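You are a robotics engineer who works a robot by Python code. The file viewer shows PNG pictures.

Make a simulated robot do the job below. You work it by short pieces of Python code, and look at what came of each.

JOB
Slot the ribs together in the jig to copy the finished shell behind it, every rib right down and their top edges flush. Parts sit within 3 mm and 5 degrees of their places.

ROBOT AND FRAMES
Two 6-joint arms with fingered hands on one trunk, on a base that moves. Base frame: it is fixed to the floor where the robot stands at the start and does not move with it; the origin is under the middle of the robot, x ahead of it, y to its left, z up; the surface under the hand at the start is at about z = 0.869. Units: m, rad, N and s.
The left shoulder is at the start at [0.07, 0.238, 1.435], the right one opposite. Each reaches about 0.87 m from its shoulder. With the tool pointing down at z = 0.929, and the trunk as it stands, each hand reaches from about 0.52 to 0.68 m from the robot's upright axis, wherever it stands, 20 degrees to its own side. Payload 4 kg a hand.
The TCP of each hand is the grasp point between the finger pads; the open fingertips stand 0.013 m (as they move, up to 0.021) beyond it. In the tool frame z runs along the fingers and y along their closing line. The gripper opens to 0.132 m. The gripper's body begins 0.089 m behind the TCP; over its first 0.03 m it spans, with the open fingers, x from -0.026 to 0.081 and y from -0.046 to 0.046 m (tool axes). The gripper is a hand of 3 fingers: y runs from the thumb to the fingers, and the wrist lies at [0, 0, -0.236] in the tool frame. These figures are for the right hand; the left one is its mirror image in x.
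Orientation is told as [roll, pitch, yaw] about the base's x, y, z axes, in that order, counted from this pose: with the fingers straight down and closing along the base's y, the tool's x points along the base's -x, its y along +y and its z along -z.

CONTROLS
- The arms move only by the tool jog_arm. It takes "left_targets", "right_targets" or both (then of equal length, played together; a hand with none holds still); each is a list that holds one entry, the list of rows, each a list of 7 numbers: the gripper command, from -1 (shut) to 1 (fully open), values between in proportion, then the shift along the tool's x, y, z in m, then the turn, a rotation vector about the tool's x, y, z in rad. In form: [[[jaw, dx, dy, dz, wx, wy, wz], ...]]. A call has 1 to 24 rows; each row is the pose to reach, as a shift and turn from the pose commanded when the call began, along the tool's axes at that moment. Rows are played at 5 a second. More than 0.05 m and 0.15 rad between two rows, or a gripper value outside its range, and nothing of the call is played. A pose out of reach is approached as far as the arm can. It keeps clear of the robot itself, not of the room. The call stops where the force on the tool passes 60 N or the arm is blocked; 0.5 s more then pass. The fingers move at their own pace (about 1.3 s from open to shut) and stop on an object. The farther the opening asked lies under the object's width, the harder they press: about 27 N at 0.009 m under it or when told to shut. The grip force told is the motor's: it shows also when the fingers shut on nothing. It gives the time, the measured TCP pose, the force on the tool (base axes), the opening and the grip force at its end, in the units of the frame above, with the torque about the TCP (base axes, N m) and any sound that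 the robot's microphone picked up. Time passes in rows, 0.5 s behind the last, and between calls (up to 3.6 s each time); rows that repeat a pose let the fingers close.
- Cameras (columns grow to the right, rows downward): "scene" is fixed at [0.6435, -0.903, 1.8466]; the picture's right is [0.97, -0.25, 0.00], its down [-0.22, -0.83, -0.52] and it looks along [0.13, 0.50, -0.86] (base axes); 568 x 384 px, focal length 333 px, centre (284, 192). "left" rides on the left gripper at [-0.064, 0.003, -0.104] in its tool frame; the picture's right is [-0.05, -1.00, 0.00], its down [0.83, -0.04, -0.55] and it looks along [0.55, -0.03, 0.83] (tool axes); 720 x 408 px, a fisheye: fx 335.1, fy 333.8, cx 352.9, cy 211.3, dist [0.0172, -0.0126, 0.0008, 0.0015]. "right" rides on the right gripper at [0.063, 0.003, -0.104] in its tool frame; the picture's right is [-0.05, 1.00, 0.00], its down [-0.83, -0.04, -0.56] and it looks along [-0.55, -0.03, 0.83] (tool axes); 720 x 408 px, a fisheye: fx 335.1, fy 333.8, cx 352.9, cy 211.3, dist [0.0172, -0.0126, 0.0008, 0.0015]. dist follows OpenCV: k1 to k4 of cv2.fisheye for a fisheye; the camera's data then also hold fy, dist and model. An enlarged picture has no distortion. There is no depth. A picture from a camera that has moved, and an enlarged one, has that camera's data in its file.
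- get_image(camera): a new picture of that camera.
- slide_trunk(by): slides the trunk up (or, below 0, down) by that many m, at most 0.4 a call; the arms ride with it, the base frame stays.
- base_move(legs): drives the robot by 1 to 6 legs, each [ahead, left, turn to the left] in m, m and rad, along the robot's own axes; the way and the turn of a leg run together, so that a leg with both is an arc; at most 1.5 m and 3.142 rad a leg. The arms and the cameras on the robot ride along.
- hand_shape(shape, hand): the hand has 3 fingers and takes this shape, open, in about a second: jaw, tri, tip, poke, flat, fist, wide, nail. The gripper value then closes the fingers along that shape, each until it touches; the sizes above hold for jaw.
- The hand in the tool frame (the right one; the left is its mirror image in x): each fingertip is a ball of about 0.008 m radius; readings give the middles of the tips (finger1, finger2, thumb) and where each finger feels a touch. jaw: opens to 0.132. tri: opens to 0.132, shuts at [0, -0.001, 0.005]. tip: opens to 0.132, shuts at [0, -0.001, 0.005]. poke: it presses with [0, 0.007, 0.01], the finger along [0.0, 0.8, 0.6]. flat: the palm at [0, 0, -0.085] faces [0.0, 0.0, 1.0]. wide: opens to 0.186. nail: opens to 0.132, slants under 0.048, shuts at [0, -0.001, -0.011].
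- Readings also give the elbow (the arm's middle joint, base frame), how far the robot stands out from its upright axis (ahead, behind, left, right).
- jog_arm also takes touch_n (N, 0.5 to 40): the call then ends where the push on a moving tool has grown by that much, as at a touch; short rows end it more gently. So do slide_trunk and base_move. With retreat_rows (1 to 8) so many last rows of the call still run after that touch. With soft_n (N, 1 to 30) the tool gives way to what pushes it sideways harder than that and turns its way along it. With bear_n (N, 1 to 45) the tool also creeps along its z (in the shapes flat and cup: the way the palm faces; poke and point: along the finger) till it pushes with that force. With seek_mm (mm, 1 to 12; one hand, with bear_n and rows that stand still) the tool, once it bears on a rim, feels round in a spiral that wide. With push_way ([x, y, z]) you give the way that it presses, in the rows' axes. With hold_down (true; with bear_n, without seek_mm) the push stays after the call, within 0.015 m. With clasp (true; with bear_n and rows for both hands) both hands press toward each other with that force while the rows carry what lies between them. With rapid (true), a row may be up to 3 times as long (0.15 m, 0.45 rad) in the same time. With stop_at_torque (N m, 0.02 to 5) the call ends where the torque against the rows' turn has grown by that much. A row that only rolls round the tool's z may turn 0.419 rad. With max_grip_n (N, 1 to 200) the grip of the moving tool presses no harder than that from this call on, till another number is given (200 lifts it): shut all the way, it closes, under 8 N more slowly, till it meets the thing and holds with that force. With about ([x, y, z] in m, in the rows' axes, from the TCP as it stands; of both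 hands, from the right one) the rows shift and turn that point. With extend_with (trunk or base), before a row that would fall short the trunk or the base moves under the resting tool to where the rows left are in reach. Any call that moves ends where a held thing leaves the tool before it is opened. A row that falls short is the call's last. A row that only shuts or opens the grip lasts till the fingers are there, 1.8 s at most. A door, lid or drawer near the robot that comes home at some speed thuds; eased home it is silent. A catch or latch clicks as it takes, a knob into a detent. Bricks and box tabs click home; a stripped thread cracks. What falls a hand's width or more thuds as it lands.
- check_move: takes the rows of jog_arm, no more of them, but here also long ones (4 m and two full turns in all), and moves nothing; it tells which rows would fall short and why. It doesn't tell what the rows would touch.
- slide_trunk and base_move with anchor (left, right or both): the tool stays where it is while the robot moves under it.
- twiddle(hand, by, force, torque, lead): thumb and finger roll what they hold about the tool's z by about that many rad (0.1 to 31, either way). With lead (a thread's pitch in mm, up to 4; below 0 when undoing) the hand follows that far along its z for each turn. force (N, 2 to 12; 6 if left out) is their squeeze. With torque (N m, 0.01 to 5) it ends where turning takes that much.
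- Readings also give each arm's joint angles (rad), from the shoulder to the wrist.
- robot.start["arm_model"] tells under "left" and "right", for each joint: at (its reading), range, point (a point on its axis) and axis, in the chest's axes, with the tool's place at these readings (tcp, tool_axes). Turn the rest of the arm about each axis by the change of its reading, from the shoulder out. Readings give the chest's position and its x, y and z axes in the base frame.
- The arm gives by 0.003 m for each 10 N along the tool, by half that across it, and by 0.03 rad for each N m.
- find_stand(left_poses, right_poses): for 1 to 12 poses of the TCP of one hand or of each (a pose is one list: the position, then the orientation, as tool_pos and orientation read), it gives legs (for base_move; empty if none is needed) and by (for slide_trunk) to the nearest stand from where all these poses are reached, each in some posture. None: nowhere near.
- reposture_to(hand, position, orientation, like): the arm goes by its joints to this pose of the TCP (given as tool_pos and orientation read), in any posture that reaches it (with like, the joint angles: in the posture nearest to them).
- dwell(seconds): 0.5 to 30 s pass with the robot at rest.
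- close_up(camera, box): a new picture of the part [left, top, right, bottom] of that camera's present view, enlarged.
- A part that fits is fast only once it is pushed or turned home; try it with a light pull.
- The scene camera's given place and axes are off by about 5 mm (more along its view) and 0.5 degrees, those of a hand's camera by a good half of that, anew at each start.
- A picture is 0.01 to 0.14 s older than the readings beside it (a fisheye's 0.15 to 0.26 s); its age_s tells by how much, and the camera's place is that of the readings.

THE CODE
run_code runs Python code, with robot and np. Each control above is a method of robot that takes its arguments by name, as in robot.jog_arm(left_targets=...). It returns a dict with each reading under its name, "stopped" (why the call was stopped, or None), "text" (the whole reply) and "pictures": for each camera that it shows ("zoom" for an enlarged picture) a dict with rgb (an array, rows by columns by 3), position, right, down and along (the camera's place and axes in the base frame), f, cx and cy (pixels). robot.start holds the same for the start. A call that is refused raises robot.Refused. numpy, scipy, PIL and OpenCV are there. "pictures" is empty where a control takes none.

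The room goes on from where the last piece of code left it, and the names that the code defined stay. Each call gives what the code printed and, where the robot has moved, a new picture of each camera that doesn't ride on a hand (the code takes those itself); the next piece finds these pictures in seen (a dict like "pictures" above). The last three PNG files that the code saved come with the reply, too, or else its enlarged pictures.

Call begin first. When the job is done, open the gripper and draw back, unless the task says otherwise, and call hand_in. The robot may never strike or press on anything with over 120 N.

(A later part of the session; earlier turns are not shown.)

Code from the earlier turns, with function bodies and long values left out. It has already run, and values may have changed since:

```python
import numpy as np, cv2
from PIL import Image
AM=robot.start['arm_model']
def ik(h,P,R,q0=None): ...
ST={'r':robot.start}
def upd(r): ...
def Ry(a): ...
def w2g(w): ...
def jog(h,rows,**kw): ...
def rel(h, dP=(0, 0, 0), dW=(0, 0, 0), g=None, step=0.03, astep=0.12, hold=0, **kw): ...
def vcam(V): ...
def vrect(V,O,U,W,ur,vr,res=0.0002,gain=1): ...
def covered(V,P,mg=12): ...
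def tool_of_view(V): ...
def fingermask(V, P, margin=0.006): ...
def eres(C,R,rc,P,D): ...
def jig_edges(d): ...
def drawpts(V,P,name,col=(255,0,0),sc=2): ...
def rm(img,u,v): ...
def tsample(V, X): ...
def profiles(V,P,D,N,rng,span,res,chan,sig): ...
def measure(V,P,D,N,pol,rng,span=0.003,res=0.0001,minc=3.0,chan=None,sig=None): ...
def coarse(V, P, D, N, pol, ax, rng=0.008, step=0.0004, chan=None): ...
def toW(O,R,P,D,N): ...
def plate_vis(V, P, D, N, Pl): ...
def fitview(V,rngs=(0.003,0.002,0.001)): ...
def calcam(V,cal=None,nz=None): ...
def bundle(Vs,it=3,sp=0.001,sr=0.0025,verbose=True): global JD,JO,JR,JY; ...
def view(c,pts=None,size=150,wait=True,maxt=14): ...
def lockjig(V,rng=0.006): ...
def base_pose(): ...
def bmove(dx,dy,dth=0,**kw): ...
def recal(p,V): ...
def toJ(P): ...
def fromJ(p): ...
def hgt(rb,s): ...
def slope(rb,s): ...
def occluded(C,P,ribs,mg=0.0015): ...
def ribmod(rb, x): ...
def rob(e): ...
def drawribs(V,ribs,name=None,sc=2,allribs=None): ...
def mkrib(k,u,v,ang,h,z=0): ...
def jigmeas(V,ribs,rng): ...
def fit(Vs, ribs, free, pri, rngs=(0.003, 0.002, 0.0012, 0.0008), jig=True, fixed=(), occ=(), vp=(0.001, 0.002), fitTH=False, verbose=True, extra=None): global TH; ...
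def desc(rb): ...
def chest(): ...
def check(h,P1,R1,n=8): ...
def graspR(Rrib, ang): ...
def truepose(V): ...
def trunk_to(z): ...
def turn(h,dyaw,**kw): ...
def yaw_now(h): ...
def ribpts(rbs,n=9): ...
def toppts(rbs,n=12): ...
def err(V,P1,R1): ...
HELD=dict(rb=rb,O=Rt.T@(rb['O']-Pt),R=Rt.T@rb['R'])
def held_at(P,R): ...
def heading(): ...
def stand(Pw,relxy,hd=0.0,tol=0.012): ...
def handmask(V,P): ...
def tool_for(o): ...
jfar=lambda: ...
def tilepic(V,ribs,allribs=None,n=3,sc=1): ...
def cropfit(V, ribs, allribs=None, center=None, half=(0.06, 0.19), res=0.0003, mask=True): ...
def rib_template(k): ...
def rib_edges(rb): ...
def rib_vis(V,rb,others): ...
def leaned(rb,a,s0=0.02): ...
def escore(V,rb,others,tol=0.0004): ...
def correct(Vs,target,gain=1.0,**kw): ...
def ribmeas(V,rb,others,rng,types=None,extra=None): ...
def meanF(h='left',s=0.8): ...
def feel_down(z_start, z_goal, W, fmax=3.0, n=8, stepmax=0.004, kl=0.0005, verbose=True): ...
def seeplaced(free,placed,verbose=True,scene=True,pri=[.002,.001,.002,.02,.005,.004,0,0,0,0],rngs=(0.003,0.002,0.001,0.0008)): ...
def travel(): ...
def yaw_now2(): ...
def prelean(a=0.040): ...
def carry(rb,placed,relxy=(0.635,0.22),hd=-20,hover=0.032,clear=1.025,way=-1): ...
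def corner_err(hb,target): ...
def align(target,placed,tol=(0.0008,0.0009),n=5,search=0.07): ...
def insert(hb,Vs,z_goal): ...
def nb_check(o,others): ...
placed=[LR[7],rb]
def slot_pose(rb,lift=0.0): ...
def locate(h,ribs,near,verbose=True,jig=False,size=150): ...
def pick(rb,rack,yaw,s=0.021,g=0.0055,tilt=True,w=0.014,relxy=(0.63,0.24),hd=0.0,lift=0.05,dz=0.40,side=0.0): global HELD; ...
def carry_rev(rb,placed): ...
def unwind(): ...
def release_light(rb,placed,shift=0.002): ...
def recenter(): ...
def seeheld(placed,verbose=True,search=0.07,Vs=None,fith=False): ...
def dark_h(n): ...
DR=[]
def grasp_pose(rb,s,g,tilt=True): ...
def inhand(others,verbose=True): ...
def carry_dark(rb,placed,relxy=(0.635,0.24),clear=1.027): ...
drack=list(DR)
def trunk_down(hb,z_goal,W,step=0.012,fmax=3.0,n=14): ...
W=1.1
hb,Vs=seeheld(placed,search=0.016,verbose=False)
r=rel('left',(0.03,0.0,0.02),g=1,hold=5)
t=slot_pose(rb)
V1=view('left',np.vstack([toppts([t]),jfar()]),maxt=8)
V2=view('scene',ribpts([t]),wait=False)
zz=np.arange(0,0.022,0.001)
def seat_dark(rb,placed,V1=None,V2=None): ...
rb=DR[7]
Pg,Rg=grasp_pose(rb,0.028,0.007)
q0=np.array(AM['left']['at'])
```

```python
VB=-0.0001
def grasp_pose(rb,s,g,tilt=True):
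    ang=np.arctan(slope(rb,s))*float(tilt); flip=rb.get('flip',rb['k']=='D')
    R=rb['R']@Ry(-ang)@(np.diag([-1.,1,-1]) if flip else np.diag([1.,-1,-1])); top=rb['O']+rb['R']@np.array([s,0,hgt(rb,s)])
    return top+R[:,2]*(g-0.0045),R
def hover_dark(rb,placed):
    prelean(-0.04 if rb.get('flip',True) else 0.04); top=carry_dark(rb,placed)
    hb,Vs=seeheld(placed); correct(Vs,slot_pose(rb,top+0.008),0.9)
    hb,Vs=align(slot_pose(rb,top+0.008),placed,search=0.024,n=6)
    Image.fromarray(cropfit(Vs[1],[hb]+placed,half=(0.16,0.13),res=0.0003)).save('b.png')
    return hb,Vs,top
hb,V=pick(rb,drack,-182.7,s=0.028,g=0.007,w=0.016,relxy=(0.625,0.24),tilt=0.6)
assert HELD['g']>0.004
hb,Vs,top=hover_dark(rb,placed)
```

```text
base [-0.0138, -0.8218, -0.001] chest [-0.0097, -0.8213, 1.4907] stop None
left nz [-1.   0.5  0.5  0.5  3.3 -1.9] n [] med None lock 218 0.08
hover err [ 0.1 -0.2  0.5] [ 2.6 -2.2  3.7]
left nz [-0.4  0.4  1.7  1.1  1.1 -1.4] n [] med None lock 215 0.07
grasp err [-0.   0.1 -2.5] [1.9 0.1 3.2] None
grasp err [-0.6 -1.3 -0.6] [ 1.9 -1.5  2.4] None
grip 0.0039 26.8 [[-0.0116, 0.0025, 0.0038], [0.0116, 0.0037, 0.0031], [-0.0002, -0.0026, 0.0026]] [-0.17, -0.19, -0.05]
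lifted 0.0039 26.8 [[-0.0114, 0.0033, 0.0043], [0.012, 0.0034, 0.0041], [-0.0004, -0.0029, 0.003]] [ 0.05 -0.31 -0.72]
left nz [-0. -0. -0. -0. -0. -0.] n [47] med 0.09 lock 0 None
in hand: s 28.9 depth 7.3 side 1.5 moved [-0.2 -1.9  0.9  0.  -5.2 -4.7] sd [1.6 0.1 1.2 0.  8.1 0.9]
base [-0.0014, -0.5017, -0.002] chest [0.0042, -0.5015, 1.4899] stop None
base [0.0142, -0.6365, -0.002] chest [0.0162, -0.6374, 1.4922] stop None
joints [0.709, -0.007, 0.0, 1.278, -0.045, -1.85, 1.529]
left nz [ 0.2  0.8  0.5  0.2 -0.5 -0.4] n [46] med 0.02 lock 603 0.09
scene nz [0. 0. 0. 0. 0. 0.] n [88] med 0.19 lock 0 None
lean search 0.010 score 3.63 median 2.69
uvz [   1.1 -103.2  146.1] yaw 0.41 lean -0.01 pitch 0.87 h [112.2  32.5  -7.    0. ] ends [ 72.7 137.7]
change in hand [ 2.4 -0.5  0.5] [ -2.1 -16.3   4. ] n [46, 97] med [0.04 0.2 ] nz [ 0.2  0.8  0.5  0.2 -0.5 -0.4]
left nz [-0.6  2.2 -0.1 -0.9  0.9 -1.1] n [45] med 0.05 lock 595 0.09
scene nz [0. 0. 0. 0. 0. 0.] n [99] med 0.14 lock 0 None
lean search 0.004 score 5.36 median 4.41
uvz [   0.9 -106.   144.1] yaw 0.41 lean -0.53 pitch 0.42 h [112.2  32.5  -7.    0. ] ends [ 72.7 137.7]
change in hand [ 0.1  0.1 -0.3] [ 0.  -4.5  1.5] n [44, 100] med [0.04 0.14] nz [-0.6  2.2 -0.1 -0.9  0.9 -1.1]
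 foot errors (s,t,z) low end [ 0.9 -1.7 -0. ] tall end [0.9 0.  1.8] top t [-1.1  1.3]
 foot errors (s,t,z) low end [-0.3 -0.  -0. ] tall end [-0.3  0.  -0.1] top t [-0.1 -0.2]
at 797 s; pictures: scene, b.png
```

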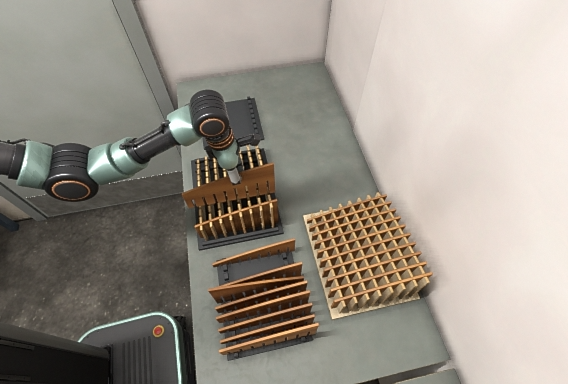

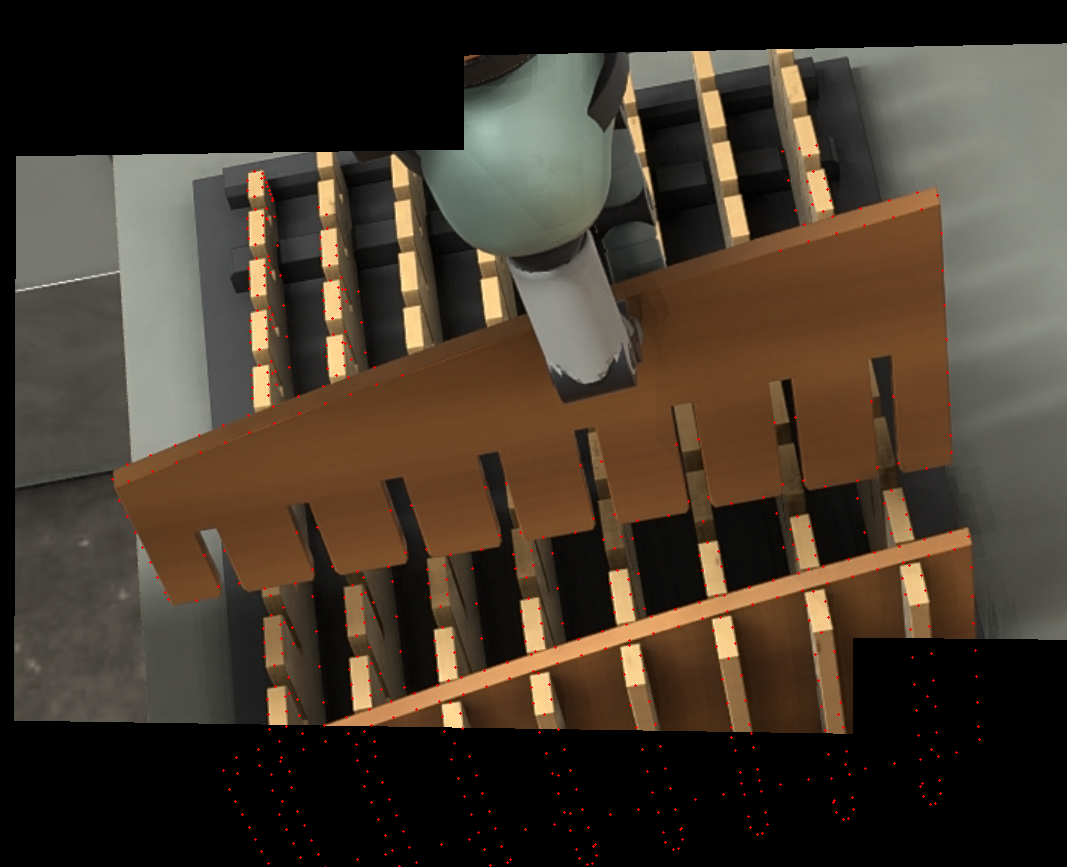

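```python
def lower_dark(rb,placed,hb,top,extra_lift=0.0):
    z=toJ(hb['O'])[2]; W=-meanF(s=2.0)[2]
    r=upd(robot.slide_trunk(by=float(top/2+0.007-z),touch_n=3)); F=meanF()+[0,0,W]; print('phase 1',r['stopped'],np.round(F,1))
    hb,Vs=seeheld(placed,search=0.016,verbose=False); e=corner_err(hb,slot_pose(rb)); print(np.round(e*1000,1).tolist())
    assert not r['stopped']
    for it in range(3):
        mid=(e[[0,2]]+e[[1,3]])/2
        if np.abs(e[[0,2],0]).max()<0.0009 and np.abs(mid[:,1]).max()<0.0009: break
        correct(Vs,slot_pose(rb,toJ(hb['O'])[2]-0.0007),0.6); hb,Vs=seeheld(placed,search=0.016,verbose=False); e=corner_err(hb,slot_pose(rb)); print(np.round(e*1000,1).tolist())
    res=trunk_down(hb,HELD['g']+0.0105+extra_lift,W,step=0.014,fmax=3.0); print(res,ST['r'].get('left_touch'))
    return res,W
def release_dark(rb,placed):
    r=jog('left',[[w2g(0.012),0,0,0,0,0,0]]*3); print('opened',r['left_width'],r['left_finger_force'],r.get('left_touch'),[l for l in r['text'].split('\n') if any(k in l for k in('sound','heard','thud','click'))])
    if r['left_finger_force']>1 or r['left_width']<0.0065: r=jog('left',[[w2g(0.016),0,0,0,0,0,0]]*3)
    r=upd(robot.slide_trunk(by=0.03,touch_n=3)); assert not r['stopped'],r['stopped']
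    trunk_to(2.0); r=rel('left',(0.0,0.05,-0.02),g=1,hold=5)
    seat_dark(rb,placed); placed.append(rb)
res,W=lower_dark(rb,placed,hb,top)
if res[1]<0.024: release_dark(rb,placed)
```

```text
phase 1 None [ 0.  -0.2 -0.1]
[[0.2, 0.3, 73.2], [0.2, 0.3, 73.2], [0.2, 0.2, 73.4], [0.1, 0.2, 73.4]]
 z 62.7 F [-0.   0.4  0. ] T [0.02, 0.0, -0.01] 
 z 45.3 F [ 0.3 -0.2  0.2] T [0.0, -0.01, 0.0] 
 z 33.7 F [ 0.2 -0.1  0.4] T [0.02, -0.01, 0.0] 
 z 20.7 F [-0.4  0.3  1.4] T [-0.01, -0.03, 0.0] stopped
('touch', np.float64(0.020671519582605713)) [[-0.0115, 0.002, 0.0045], [0.0116, 0.0012, 0.0046], [0.0002, -0.0044, 0.0044]]
opened 0.0124 0.0 None []
left nz [-0.4  0.3  0.9 -0.2  0.8 -0.1] n [68] med 0.02 lock 861 0.08
scene nz [0. 0. 0. 0. 0. 0.] n [68] med 0.08 lock 0 None
9 uvz [  -0.  -104.7    1.3] yaw 0.13 lean 0.03 pitch 0.13 h [112.2  32.5  -7.    0. ] ends [ 72.7 137.7] sd z 0.15
at 823 s; pictures: scene, b.png
```

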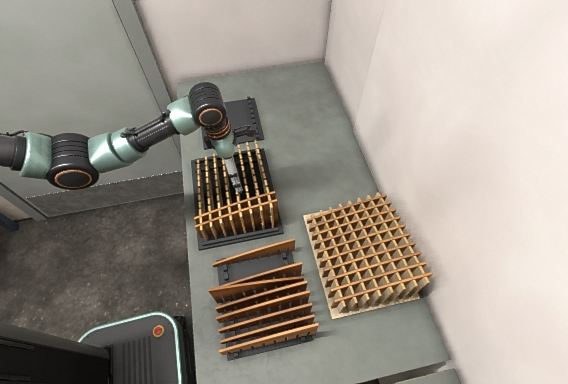

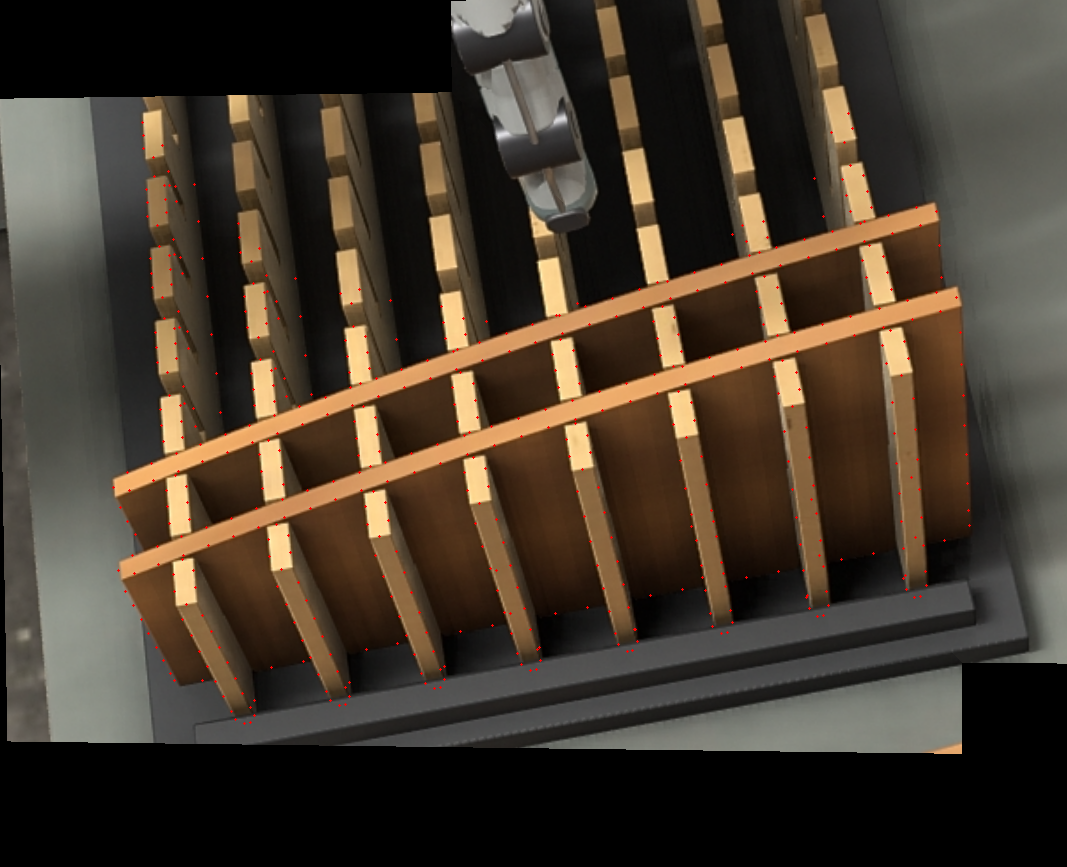

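```python
rb=DR[5]
hb,V=pick(rb,drack,-182.7,s=0.027,g=0.0065,w=0.016,relxy=(0.625,0.24),tilt=0.6)
assert HELD['g']>0.004
hb,Vs,top=hover_dark(rb,placed)
res,W=lower_dark(rb,placed,hb,top,0.003)
if res[1]<0.024: release_dark(rb,placed)
```

```text
base [-0.0162, -0.8796, -0.007] chest [-0.0116, -0.8816, 1.4899] stop None
left nz [ 0.1 -0.1  1.8 -0.3  2.5 -1.3] n [] med None lock 218 0.04
hover err [-0.3  1.5 -0.9] [-0.6 -1.6  4.9]
left nz [-0.6  0.5  0.6  0.6  2.1 -0.8] n [] med None lock 223 0.04
grasp err [ 1.8 -1.  -0.8] [-1.6 -1.2  4.5] None
grasp err [-0.2 -1.6 -0.9] [-1.2  1.3  4.3] None
grasp err [ 0.2  1.8 -0.2] [-1.  -0.7  6.3] None
grasp err [-0.3 -0.9 -0.6] [-1.   1.8  5.3] None
grip 0.0003 27.0 [[-0.0123, 0.003, 0.0051], [0.0116, 0.0015, 0.0052], [0.0001, -0.0025, 0.0047]] [0.13, 0.05, 0.24]
lifted 0.0004 26.5 [[-0.0103, 0.0026, 0.005], [0.0119, 0.0027, 0.0056], [0.0004, -0.0028, 0.0043]] [-0.09  0.11 -1.16]
left nz [-0.  0. -0. -0.  0.  0.] n [47] med 0.05 lock 0 None
in hand: s 28.2 depth 7.2 side -0.6 moved [-0.5  0.2  1.4  0.  -1.  -5.8] sd [1.6 0.1 1.1 0.  8.  0.8]
base [0.0036, -0.5058, -0.009] chest [0.0045, -0.5101, 1.49] stop None
base [0.0117, -0.6081, -0.009] chest [0.017, -0.6104, 1.4888] stop None
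joints [0.705, -0.002, 0.0, 1.274, -0.035, -1.841, 1.525]
left nz [-0.3 -0.   1.3 -2.7  1.2 -1.6] n [48] med 0.05 lock 559 0.09
scene nz [0. 0. 0. 0. 0. 0.] n [100] med 0.14 lock 0 None
lean search 0.006 score 5.15 median 3.78
uvz [  0.9 -76.1 142.4] yaw 0.10 lean -0.75 pitch 0.53 h [107.5  32.5  -7.    0. ] ends [ 68. 133.]
change in hand [ 1.2 -0.8 -0.1] [ -8.2 -11.5   4.9] n [48, 101] med [0.04 0.14] nz [-0.3 -0.   1.3 -2.7  1.2 -1.6]
left nz [-0.2  0.9 -0.8 -1.9  0.8  0. ] n [43] med 0.04 lock 553 0.09
scene nz [0. 0. 0. 0. 0. 0.] n [95] med 0.16 lock 0 None
lean search 0.012 score 4.31 median 3.73
uvz [  0.  -75.3 138.9] yaw 0.10 lean 0.10 pitch 0.23 h [107.5  32.5  -7.    0. ] ends [ 68. 133.]
change in hand [ 0.3 -1.4  0.6] [-1.8 -2.4 -1.7] n [43, 97] med [0.03 0.17] nz [-0.2  0.9 -0.8 -1.9  0.8  0. ]
 foot errors (s,t,z) low end [ 0.  -0.4 -0.1] tall end [0.  0.  0.9] top t [-0.5 -0.2]
phase 1 None [-0.1  0.2  0.2]
[[0.3, -0.4, 70.8], [-0.0, -0.4, 70.8], [0.3, 0.0, 72.0], [-0.4, -0.1, 72.0]]
 z 57.5 F [ 0.1 -0.2  0.3] T [0.01, -0.01, 0.04] 
 z 44.0 F [-0.3  0.1  0.1] T [-0.03, -0.02, 0.01] 
 z 32.7 F [-0.  -0.2  0.1] T [-0.01, -0.02, 0.03] 
 z 17.3 F [-0.2  0.4  1.6] T [-0.03, 0.02, 0.0] stopped
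('touch', np.float64(0.017287025947746226)) [[-0.0123, 0.0031, 0.0061], [0.0129, 0.0035, 0.0046], [-0.0008, -0.0026, 0.0034]]
opened 0.0103 0.1 None []
left nz [-0.  -0.2  0.5 -2.3 -0.  -2.3] n [72] med 0.03 lock 953 0.07
scene nz [0. 0. 0. 0. 0. 0.] n [69] med 0.1 lock 0 None
8 uvz [ -0.3 -74.6   1.2] yaw 0.10 lean 0.20 pitch 0.15 h [107.5  32.5  -7.    0. ] ends [ 68. 133.] sd z 0.14
at 893 s; pictures: scene, b.png
```

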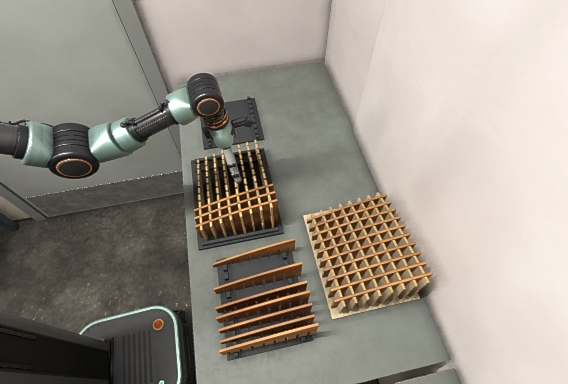

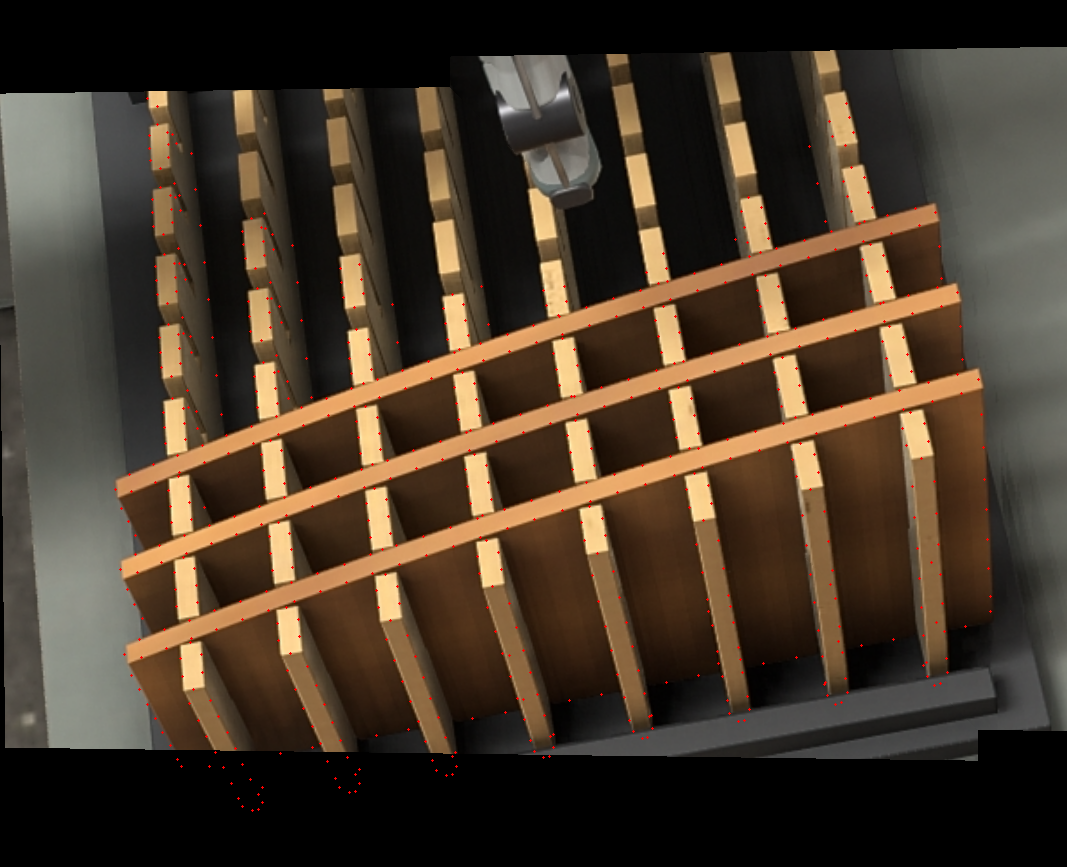

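```python
rb=DR[0]
hb,V=pick(rb,drack,-2.7,s=0.028,g=0.0065,w=0.016,relxy=(0.635,0.24))
assert HELD['g']>0.004
hb,Vs,top=hover_dark(rb,placed)
res,W=lower_dark(rb,placed,hb,top,0.003)
if res[1]<0.024: release_dark(rb,placed)
```

```text
base [0.0247, -1.0182, -0.001] chest [0.0288, -1.0211, 1.4914] stop None
left nz [ 0.6  0.5 -0.1 -0.4  0.8  0.9] n [] med None lock 188 0.05
hover err [ 0.5 -0.3  1.2] [-0.7 -3.3  3.7]
left nz [-0.8 -0.1  0.   0.2  1.  -1.6] n [] med None lock 179 0.04
grasp err [ 1.6  0.5 -0.7] [-1.3 -3.5  6.2] None
grasp err [-1.9 -0.5 -2.4] [-1.9 -5.2  5.9] None
grasp err [ 1.4 -1.6 -0.3] [-0.2 -4.1  6.3] None
grasp err [ 1.3  1.7 -0.8] [ 1.9 -3.4  5.9] None
grip 0.0002 27.2 [[-0.0126, 0.0037, 0.0059], [0.0125, 0.003, 0.005], [0.0002, -0.0026, 0.0045]] [-0.13, 0.08, 0.28]
lifted 0.0002 27.2 [[-0.0117, 0.003, 0.0054], [0.0125, 0.0031, 0.0053], [0.0003, -0.0034, 0.004]] [-0.04 -0.25 -1.05]
left nz [ 0. -0. -0. -0. -0.  0.] n [46] med 0.08 lock 0 None
in hand: s 29.8 depth 6.1 side -0.1 moved [ -1.9   0.1   0.6   0.    4.5 -17.9] sd [1.6 0.1 1.2 0.  8.2 0.9]
base [0.0155, -0.5792, -0.004] chest [0.0195, -0.5836, 1.4921] stop None
joints [0.634, -0.002, 0.0, 1.389, -0.031, -1.794, 1.532]
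left nz [-0.2  0.3 -0.2 -1.1  0.4 -0.2] n [46] med 0.09 lock 582 0.09
scene nz [0. 0. 0. 0. 0. 0.] n [99] med 0.15 lock 0 None
lean search 0.026 score 3.98 median 2.43
uvz [ -0.6 -45.5 139.2] yaw 0.15 lean 0.22 pitch -0.19 h [102.2  32.5  -7.    0. ] ends [ 62.8 127.7]
change in hand [0.8 1.2 1.7] [ 7.8 -3.2  3.7] n [46, 99] med [0.08 0.15] nz [-0.2  0.3 -0.2 -1.1  0.4 -0.2]
left nz [ 1.   0.3 -0.4 -1.4 -0.4 -1.4] n [48] med 0.04 lock 570 0.09
scene nz [0. 0. 0. 0. 0. 0.] n [99] med 0.15 lock 0 None
lean search 0.012 score 5.74 median 5.05
uvz [  0.5 -45.4 133.3] yaw 0.15 lean 0.12 pitch 0.27 h [102.2  32.5  -7.    0. ] ends [ 62.8 127.7]
change in hand [-1.4 -0.5  0.9] [ 1.4 -1.2 -0.3] n [48, 100] med [0.05 0.15] nz [ 1.   0.3 -0.4 -1.4 -0.4 -1.4]
 foot errors (s,t,z) low end [ 0.5 -0.6 -0.6] tall end [0.5 0.1 0.6] top t [-0.7 -0.2]
phase 1 None [ 0. -0.  0.]
[[0.3, -0.0, 69.1], [0.3, -0.6, 69.1], [0.3, 1.5, 69.3], [0.2, 0.3, 69.3]]
 z 54.8 F [-0.2 -0.1  0.1] T [0.03, -0.04, 0.01] 
 z 41.4 F [ 0.3 -0.3  0. ] T [0.04, -0.04, -0.02] 
 z 27.5 F [-0.2 -0.2  0.2] T [0.0, -0.01, 0.0] 
 z 20.8 F [ 0.3  0.2 -0.1] T [0.02, 0.0, 0.02] 
('goal', np.float64(0.0207631688763672)) [[-0.0117, 0.0029, 0.005], [0.0117, 0.0035, 0.0038], [-0.0001, -0.0032, 0.0042]]
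opened 0.0136 0.0 None []
left nz [ 0.2  1.4  0.4 -1.1 -1.5 -0.6] n [70] med 0.01 lock 996 0.1
scene nz [0. 0. 0. 0. 0. 0.] n [69] med 0.09 lock 0 None
7 uvz [ -0.3 -44.7   1.2] yaw 0.00 lean 0.02 pitch 0.14 h [102.2  32.5  -7.    0. ] ends [ 62.8 127.7] sd z 0.13
at 947 s; pictures: scene, b.png
```

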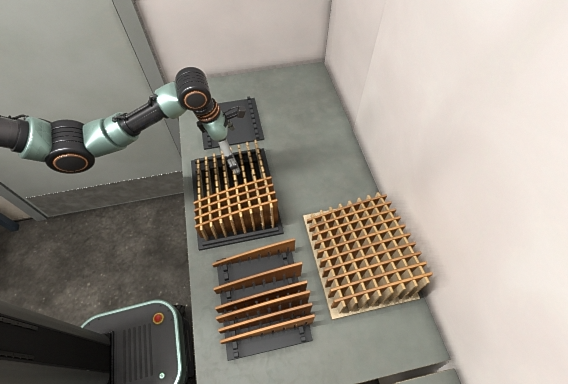

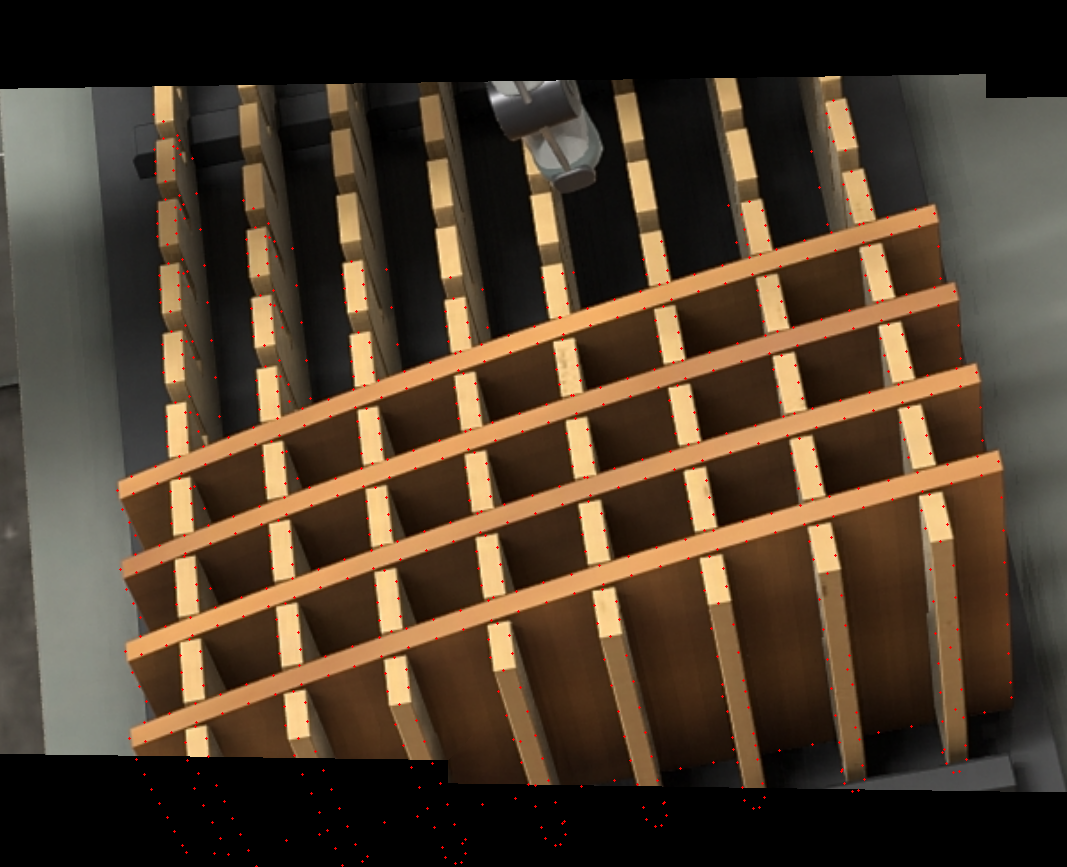

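```python
rb=DR[3]; rb['flip']=False
hb,V=pick(rb,drack,-182.7,s=0.028,g=0.0052,w=0.013,side=0.001,relxy=(0.635,0.24))
drawribs(V,[hb]+drack,'a.png',sc=1)
assert HELD['g']>0.0033
hb,Vs,top=hover_dark(rb,placed)
```

```text
base [0.0285, -0.9302, -0.004] chest [0.032, -0.9363, 1.4919] stop None
left nz [-1.3  0.7 -0.4  0.7  1.6  0. ] n [] med None lock 180 0.05
hover err [ 2.  -1.4  1.8] [-0.7 -0.2 -0.2]
hover err [-0.   0.6 -1.5] [ 1.   0.9 -1.2]
left nz [-0.2  1.4  0.   1.5  1.1 -0.1] n [] med None lock 186 0.05
grasp err [-2.8 -0.1 -0.2] [-0.4  0.3 -1.8] None
grasp err [ 0.4 -0.1 -0.3] [-1.7 -1.5 -0.5] None
grip 0.0036 26.9 [[-0.011, 0.0031, 0.0042], [0.0118, 0.0029, 0.004], [0.0001, -0.0032, 0.0033]] [0.08, -0.15, 0.08]
lifted 0.0036 27.0 [[-0.0105, 0.0028, 0.0037], [0.0119, 0.0025, 0.0041], [0.0009, -0.003, 0.0031]] [ 0.06  0.04 -0.79]
left nz [-0.  0. -0.  0.  0. -0.] n [30] med 0.04 lock 0 None
in hand: s 28.1 depth 5.6 side 1.7 moved [ 0.9 -1.2  1.   0.  -2.9  3.9] sd [1.7 0.1 1.  0.  8.9 1.2]
base [0.0151, -0.5519, -0.001] chest [0.0179, -0.5471, 1.4917] stop None
joints [0.635, 0.045, 0.0, 1.379, 0.094, -1.785, -1.613]
left nz [-0.5  0.5  1.4 -0.2  0.7  0.2] n [32] med 0.01 lock 621 0.09
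scene nz [0. 0. 0. 0. 0. 0.] n [102] med 0.12 lock 0 None
lean search -0.002 score 5.21 median 4.26
uvz [  0.1 -13.  130.3] yaw 0.13 lean 0.08 pitch 0.76 h [96.5 32.5 -7.   0. ] ends [ 57. 122.]
change in hand [ 1.   2.2 -2.4] [  3.4 -11.2   2. ] n [32, 102] med [0.01 0.12] nz [-0.5  0.5  1.4 -0.2  0.7  0.2]
left nz [ 0.   1.4 -1.  -1.   1.1  0.2] n [33] med 0.01 lock 584 0.09
scene nz [0. 0. 0. 0. 0. 0.] n [100] med 0.19 lock 0 None
lean search 0.012 score 2.77 median 2.21
uvz [ -0.3 -15.2 127. ] yaw -0.11 lean -0.18 pitch -0.18 h [96.5 32.5 -7.   0. ] ends [ 57. 122.]
change in hand [-1.8  0.1  3. ] [ 1.1  0.1 -0.1] n [33, 102] med [0.01 0.13] nz [ 0.   1.4 -1.  -1.   1.1  0.2]
 foot errors (s,t,z) low end [-0.3  0.1 -0.1] tall end [-0.3 -0.3 -0.9] top t [0.3 0.1]
at 981 s; pictures: scene, a.png, b.png
```

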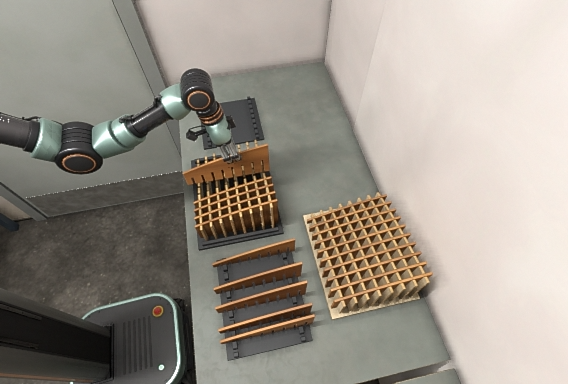

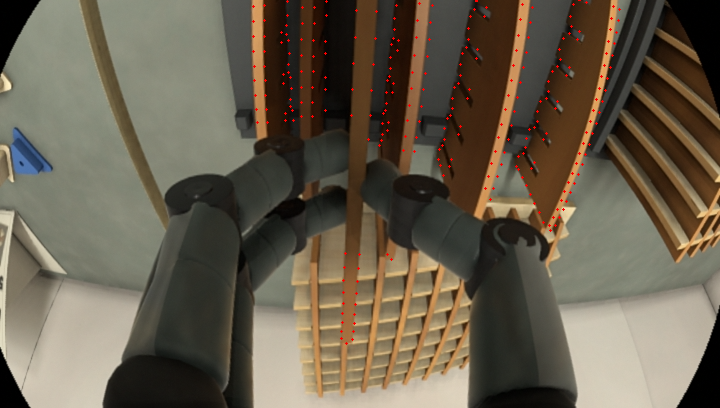

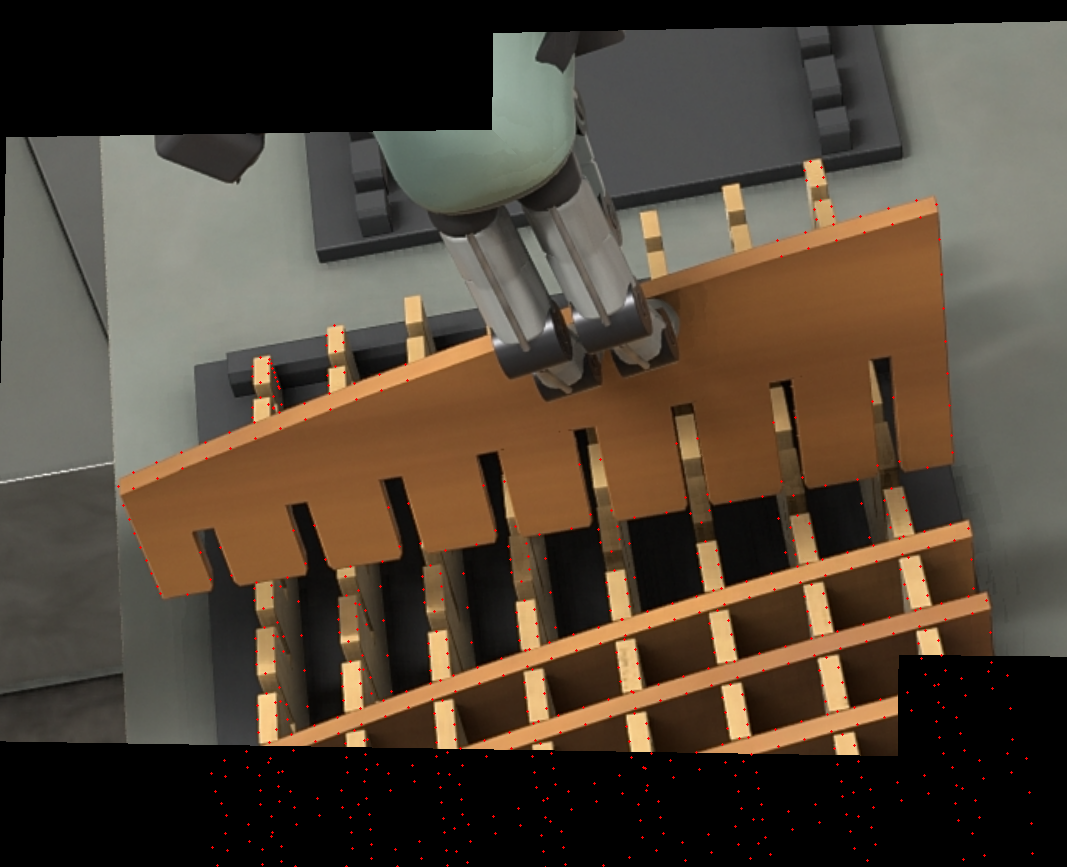

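```python
res,W=lower_dark(rb,placed,hb,top,0.007)
if res[1]<0.028: release_dark(rb,placed)
```

```text
phase 1 None [ 0.5  0.1 -0.2]
[[-0.6, 1.8, 66.5], [-0.4, 1.9, 66.5], [-0.6, -0.2, 65.8], [-0.2, 0.1, 65.8]]
[[-0.4, 1.0, 66.2], [-0.3, 1.0, 66.2], [-0.4, -0.6, 65.5], [-0.1, -0.6, 65.5]]
[[-0.4, 0.1, 67.0], [-0.2, -0.2, 67.0], [-0.4, 1.0, 66.1], [0.0, 0.3, 66.1]]
 z 54.2 F [-0.1 -0.3  0.1] T [0.02, 0.04, -0.02] 
 z 39.5 F [-0.2 -0.8 -0.2] T [-0.01, 0.01, 0.03] 
 z 27.2 F [ 0.2 -0.2  0.1] T [-0.03, 0.0, -0.01] 
 z 24.5 F [ 0.  -0.4 -0. ] T [0.01, 0.01, -0.02] 
 z 19.6 F [-0.2 -0.1 -0.2] T [0.0, -0.04, 0.01] 
('goal', np.float64(0.019570943410023967)) [[-0.011, 0.0027, 0.0038], [0.0122, 0.0038, 0.0044], [-0.0001, -0.0028, 0.0032]]
opened 0.0111 0.0 [None, [0.011, 0.0109, 0.0139], None] []
left nz [ 0.6  0.5  0.1 -0.4  0.4 -0.3] n [34] med 0.03 lock 620 0.1
scene nz [0. 0. 0. 0. 0. 0.] n [68] med 0.08 lock 0 None
6 uvz [ -0.  -14.8   1. ] yaw 0.03 lean -0.01 pitch 0.16 h [96.5 32.5 -7.   0. ] ends [ 57. 122.] sd z 0.16
at 1008 s; pictures: scene, b.png
```

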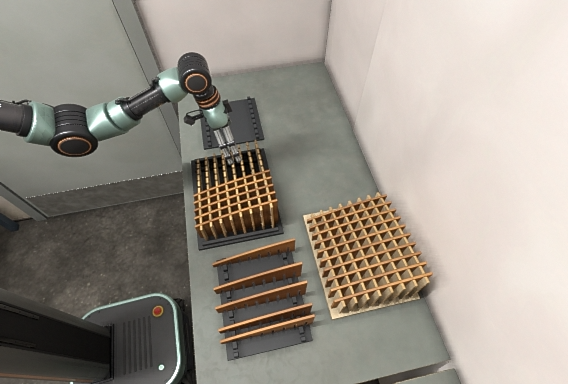

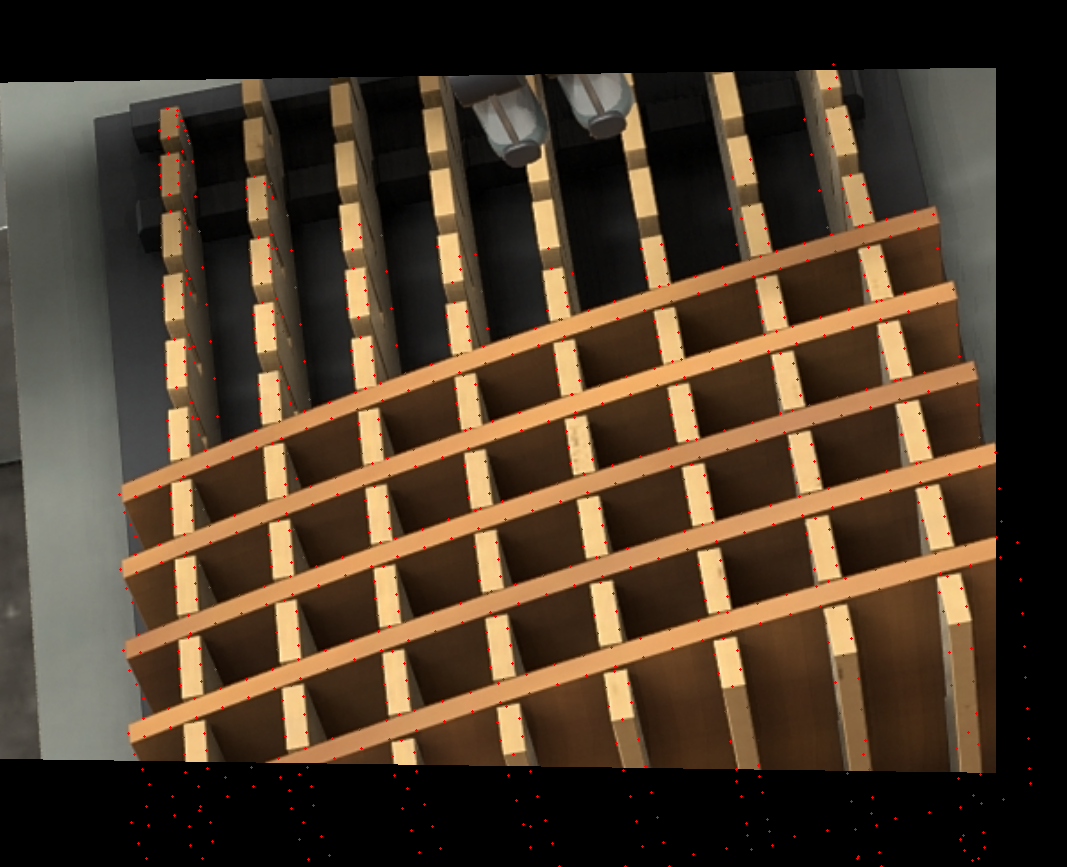

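```python
VB=0.0001
rb=DR[4]
hb,V=pick(rb,drack,-2.7,s=0.028,g=0.006,w=0.016,relxy=(0.635,0.24))
assert HELD['g']>0.0035
hb,Vs,top=hover_dark(rb,placed)
res,W=lower_dark(rb,placed,hb,top,0.003)
if res[1]<0.024: release_dark(rb,placed)
```

```text
base [0.032, -0.905, 0.0] chest [0.0327, -0.9047, 1.4882] stop None
left nz [-0.1  0.4  0.8 -0.6  1.2  0.5] n [] med None lock 253 0.09
hover err [ 1.   0.2 -1.1] [ 1.6 -0.8  0.7]
left nz [-0.1  0.2  1.9  0.3  2.1  0.1] n [] med None lock 181 0.11
grasp err [-0.6 -0.2 -3.4] [ 0.7 -1.7  1.1] None
grasp err [-0.6  0.5  2.4] [ 1.5 -0.2  2.1] None
grasp err [-0.1  0.5 -0.8] [1.7 0.4 2.7] None
grip 0.0012 26.6 [[-0.0117, 0.0034, 0.0048], [0.0119, 0.0027, 0.0053], [0.0004, -0.0032, 0.0044]] [-0.11, 0.14, 0.1]
lifted 0.0012 27.6 [[-0.011, 0.0027, 0.0049], [0.0117, 0.0027, 0.005], [-0.0007, -0.0028, 0.0042]] [ 0.25 -0.27 -0.82]
left nz [-0.  0. -0.  0.  0.  0.] n [47] med 0.03 lock 0 None
in hand: s 29.2 depth 5.8 side -0.2 moved [ 0.3 -0.2  0.5  0.  -2.  -7. ] sd [1.5 0.1 1.2 0.  8.1 0.8]
base [0.0174, -0.5191, 0.005] chest [0.0177, -0.5261, 1.4892] stop None
joints [0.654, -0.014, 0.0, 1.356, -0.044, -1.778, 1.52]
left nz [-0.6  0.  -0.4 -1.5 -0.7  0.2] n [46] med 0.05 lock 620 0.1
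scene nz [0. 0. 0. 0. 0. 0.] n [89] med 0.19 lock 0 None
lean search 0.030 score 2.79 median 1.73
uvz [  0.   16.2 126.9] yaw 0.24 lean 0.38 pitch 0.02 h [90.2 32.5 -7.   0. ] ends [ 50.7 115.7]
change in hand [1.6 1.4 1.5] [ 7.5 -2.9  0.4] n [46, 98] med [0.06 0.19] nz [-0.6  0.  -0.4 -1.5 -0.7  0.2]
left nz [ 0.5 -0.3 -0.1 -2.1 -0.5 -0.3] n [49] med 0.06 lock 621 0.09
scene nz [0. 0. 0. 0. 0. 0.] n [100] med 0.11 lock 0 None
lean search 0.004 score 5.66 median 5.17
uvz [  0.8  15.2 122.5] yaw 0.13 lean -0.02 pitch 0.37 h [90.2 32.5 -7.   0. ] ends [ 50.7 115.7]
change in hand [-0.7 -0.   1.4] [-6.5 -6.2 -1.4] n [48, 100] med [0.06 0.11] nz [ 0.5 -0.3 -0.1 -2.1 -0.5 -0.3]
 foot errors (s,t,z) low end [ 0.8 -0.2  0.5] tall end [0.8 0.4 2.1] top t [-0.2  0.4]
phase 1 None [ 0.  -0.1 -0. ]
lean search -0.016 score 3.44 median 3.31
uvz [ 0.1 16.  64.5] yaw -1.52 lean -0.84 pitch 0.42 h [90.2 32.5 -7.   0. ] ends [ 50.7 115.7]
change in hand [-1.  -1.9  0.7] [-12.9  -1.3 -27.6] n [24, 56] med [0.38 0.43] nz [-0.7  1.6 -0.3 -3.8  0.2 -1.6]
Traceback (most recent call last):
  File "code80", line 7, in <module>
    res,W=lower_dark(rb,placed,hb,top,0.003)
          ~~~~~~~~~~^^^^^^^^^^^^^^^^^^^^^^^^
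  File "code75", line 5, in lower_dark
    hb,Vs=seeheld(placed,search=0.016,verbose=False); e=corner_err(hb,slot_pose(rb)); print(np.round(e*1000,1).tolist())
          ~~~~~~~^^^^^^^^^^^^^^^^^^^^^^^^^^^^^^^^^^^
  File "code63", line 27, in seeheld
    assert good,'doubtful fit'
           ^^^^
AssertionError: doubtful fit
at 1051 s; pictures: scene, b.png
```

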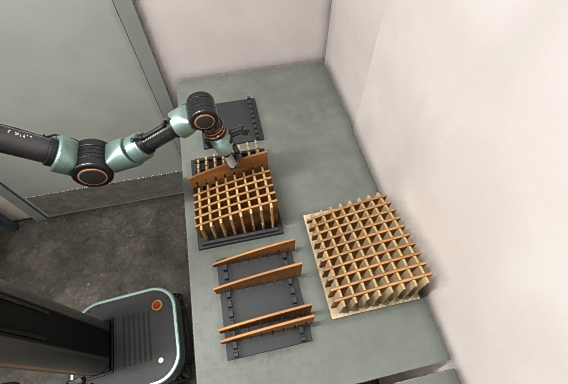

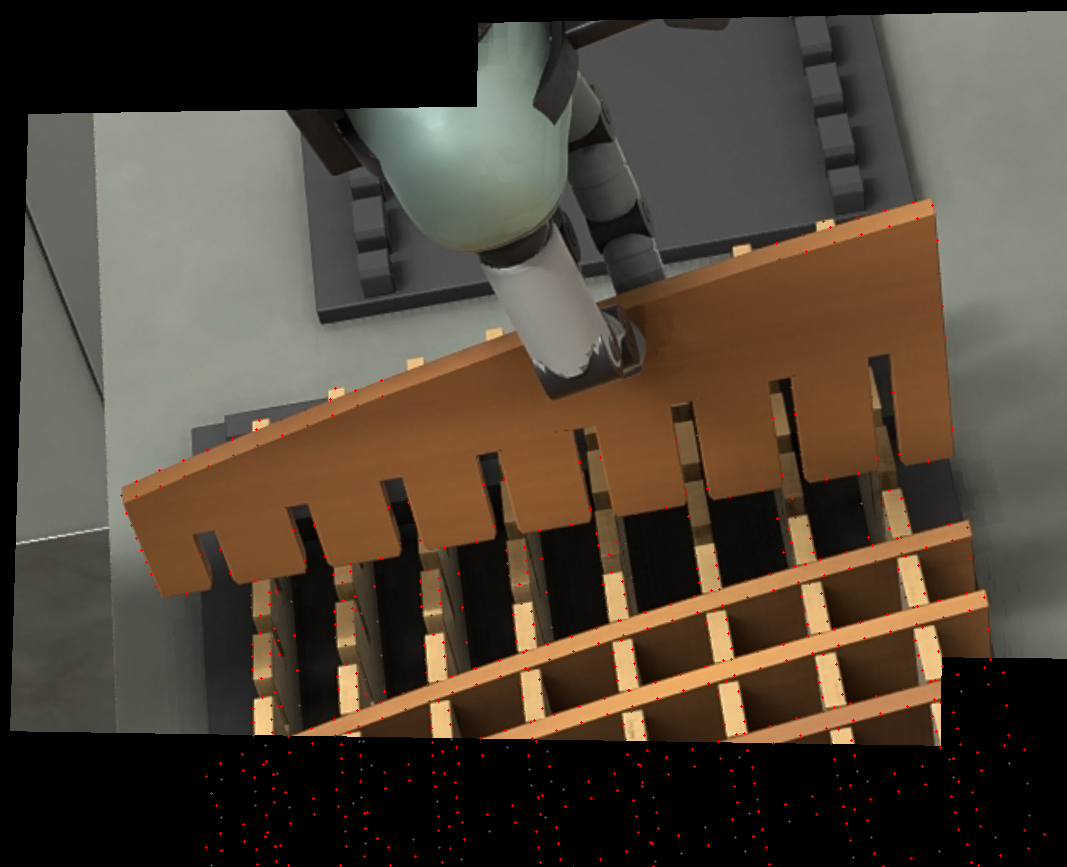

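```python
hb_,Vs_=LAST
Image.fromarray(cropfit(Vs_[1],[hb_]+placed,half=(0.16,0.13),res=0.0003)).save('b.png'); drawribs(Vs_[0],[hb_]+placed,'a.png');
print(meanF(),ST['r'].get('left_touch'))
```

```text
[ 0.   -0.26 -0.88] [[-0.0116, 0.0024, 0.0044], [0.0116, 0.0027, 0.0039], [0.0006, -0.0026, 0.0043]]
at 1052 s; pictures: scene, b.png, a.png
```

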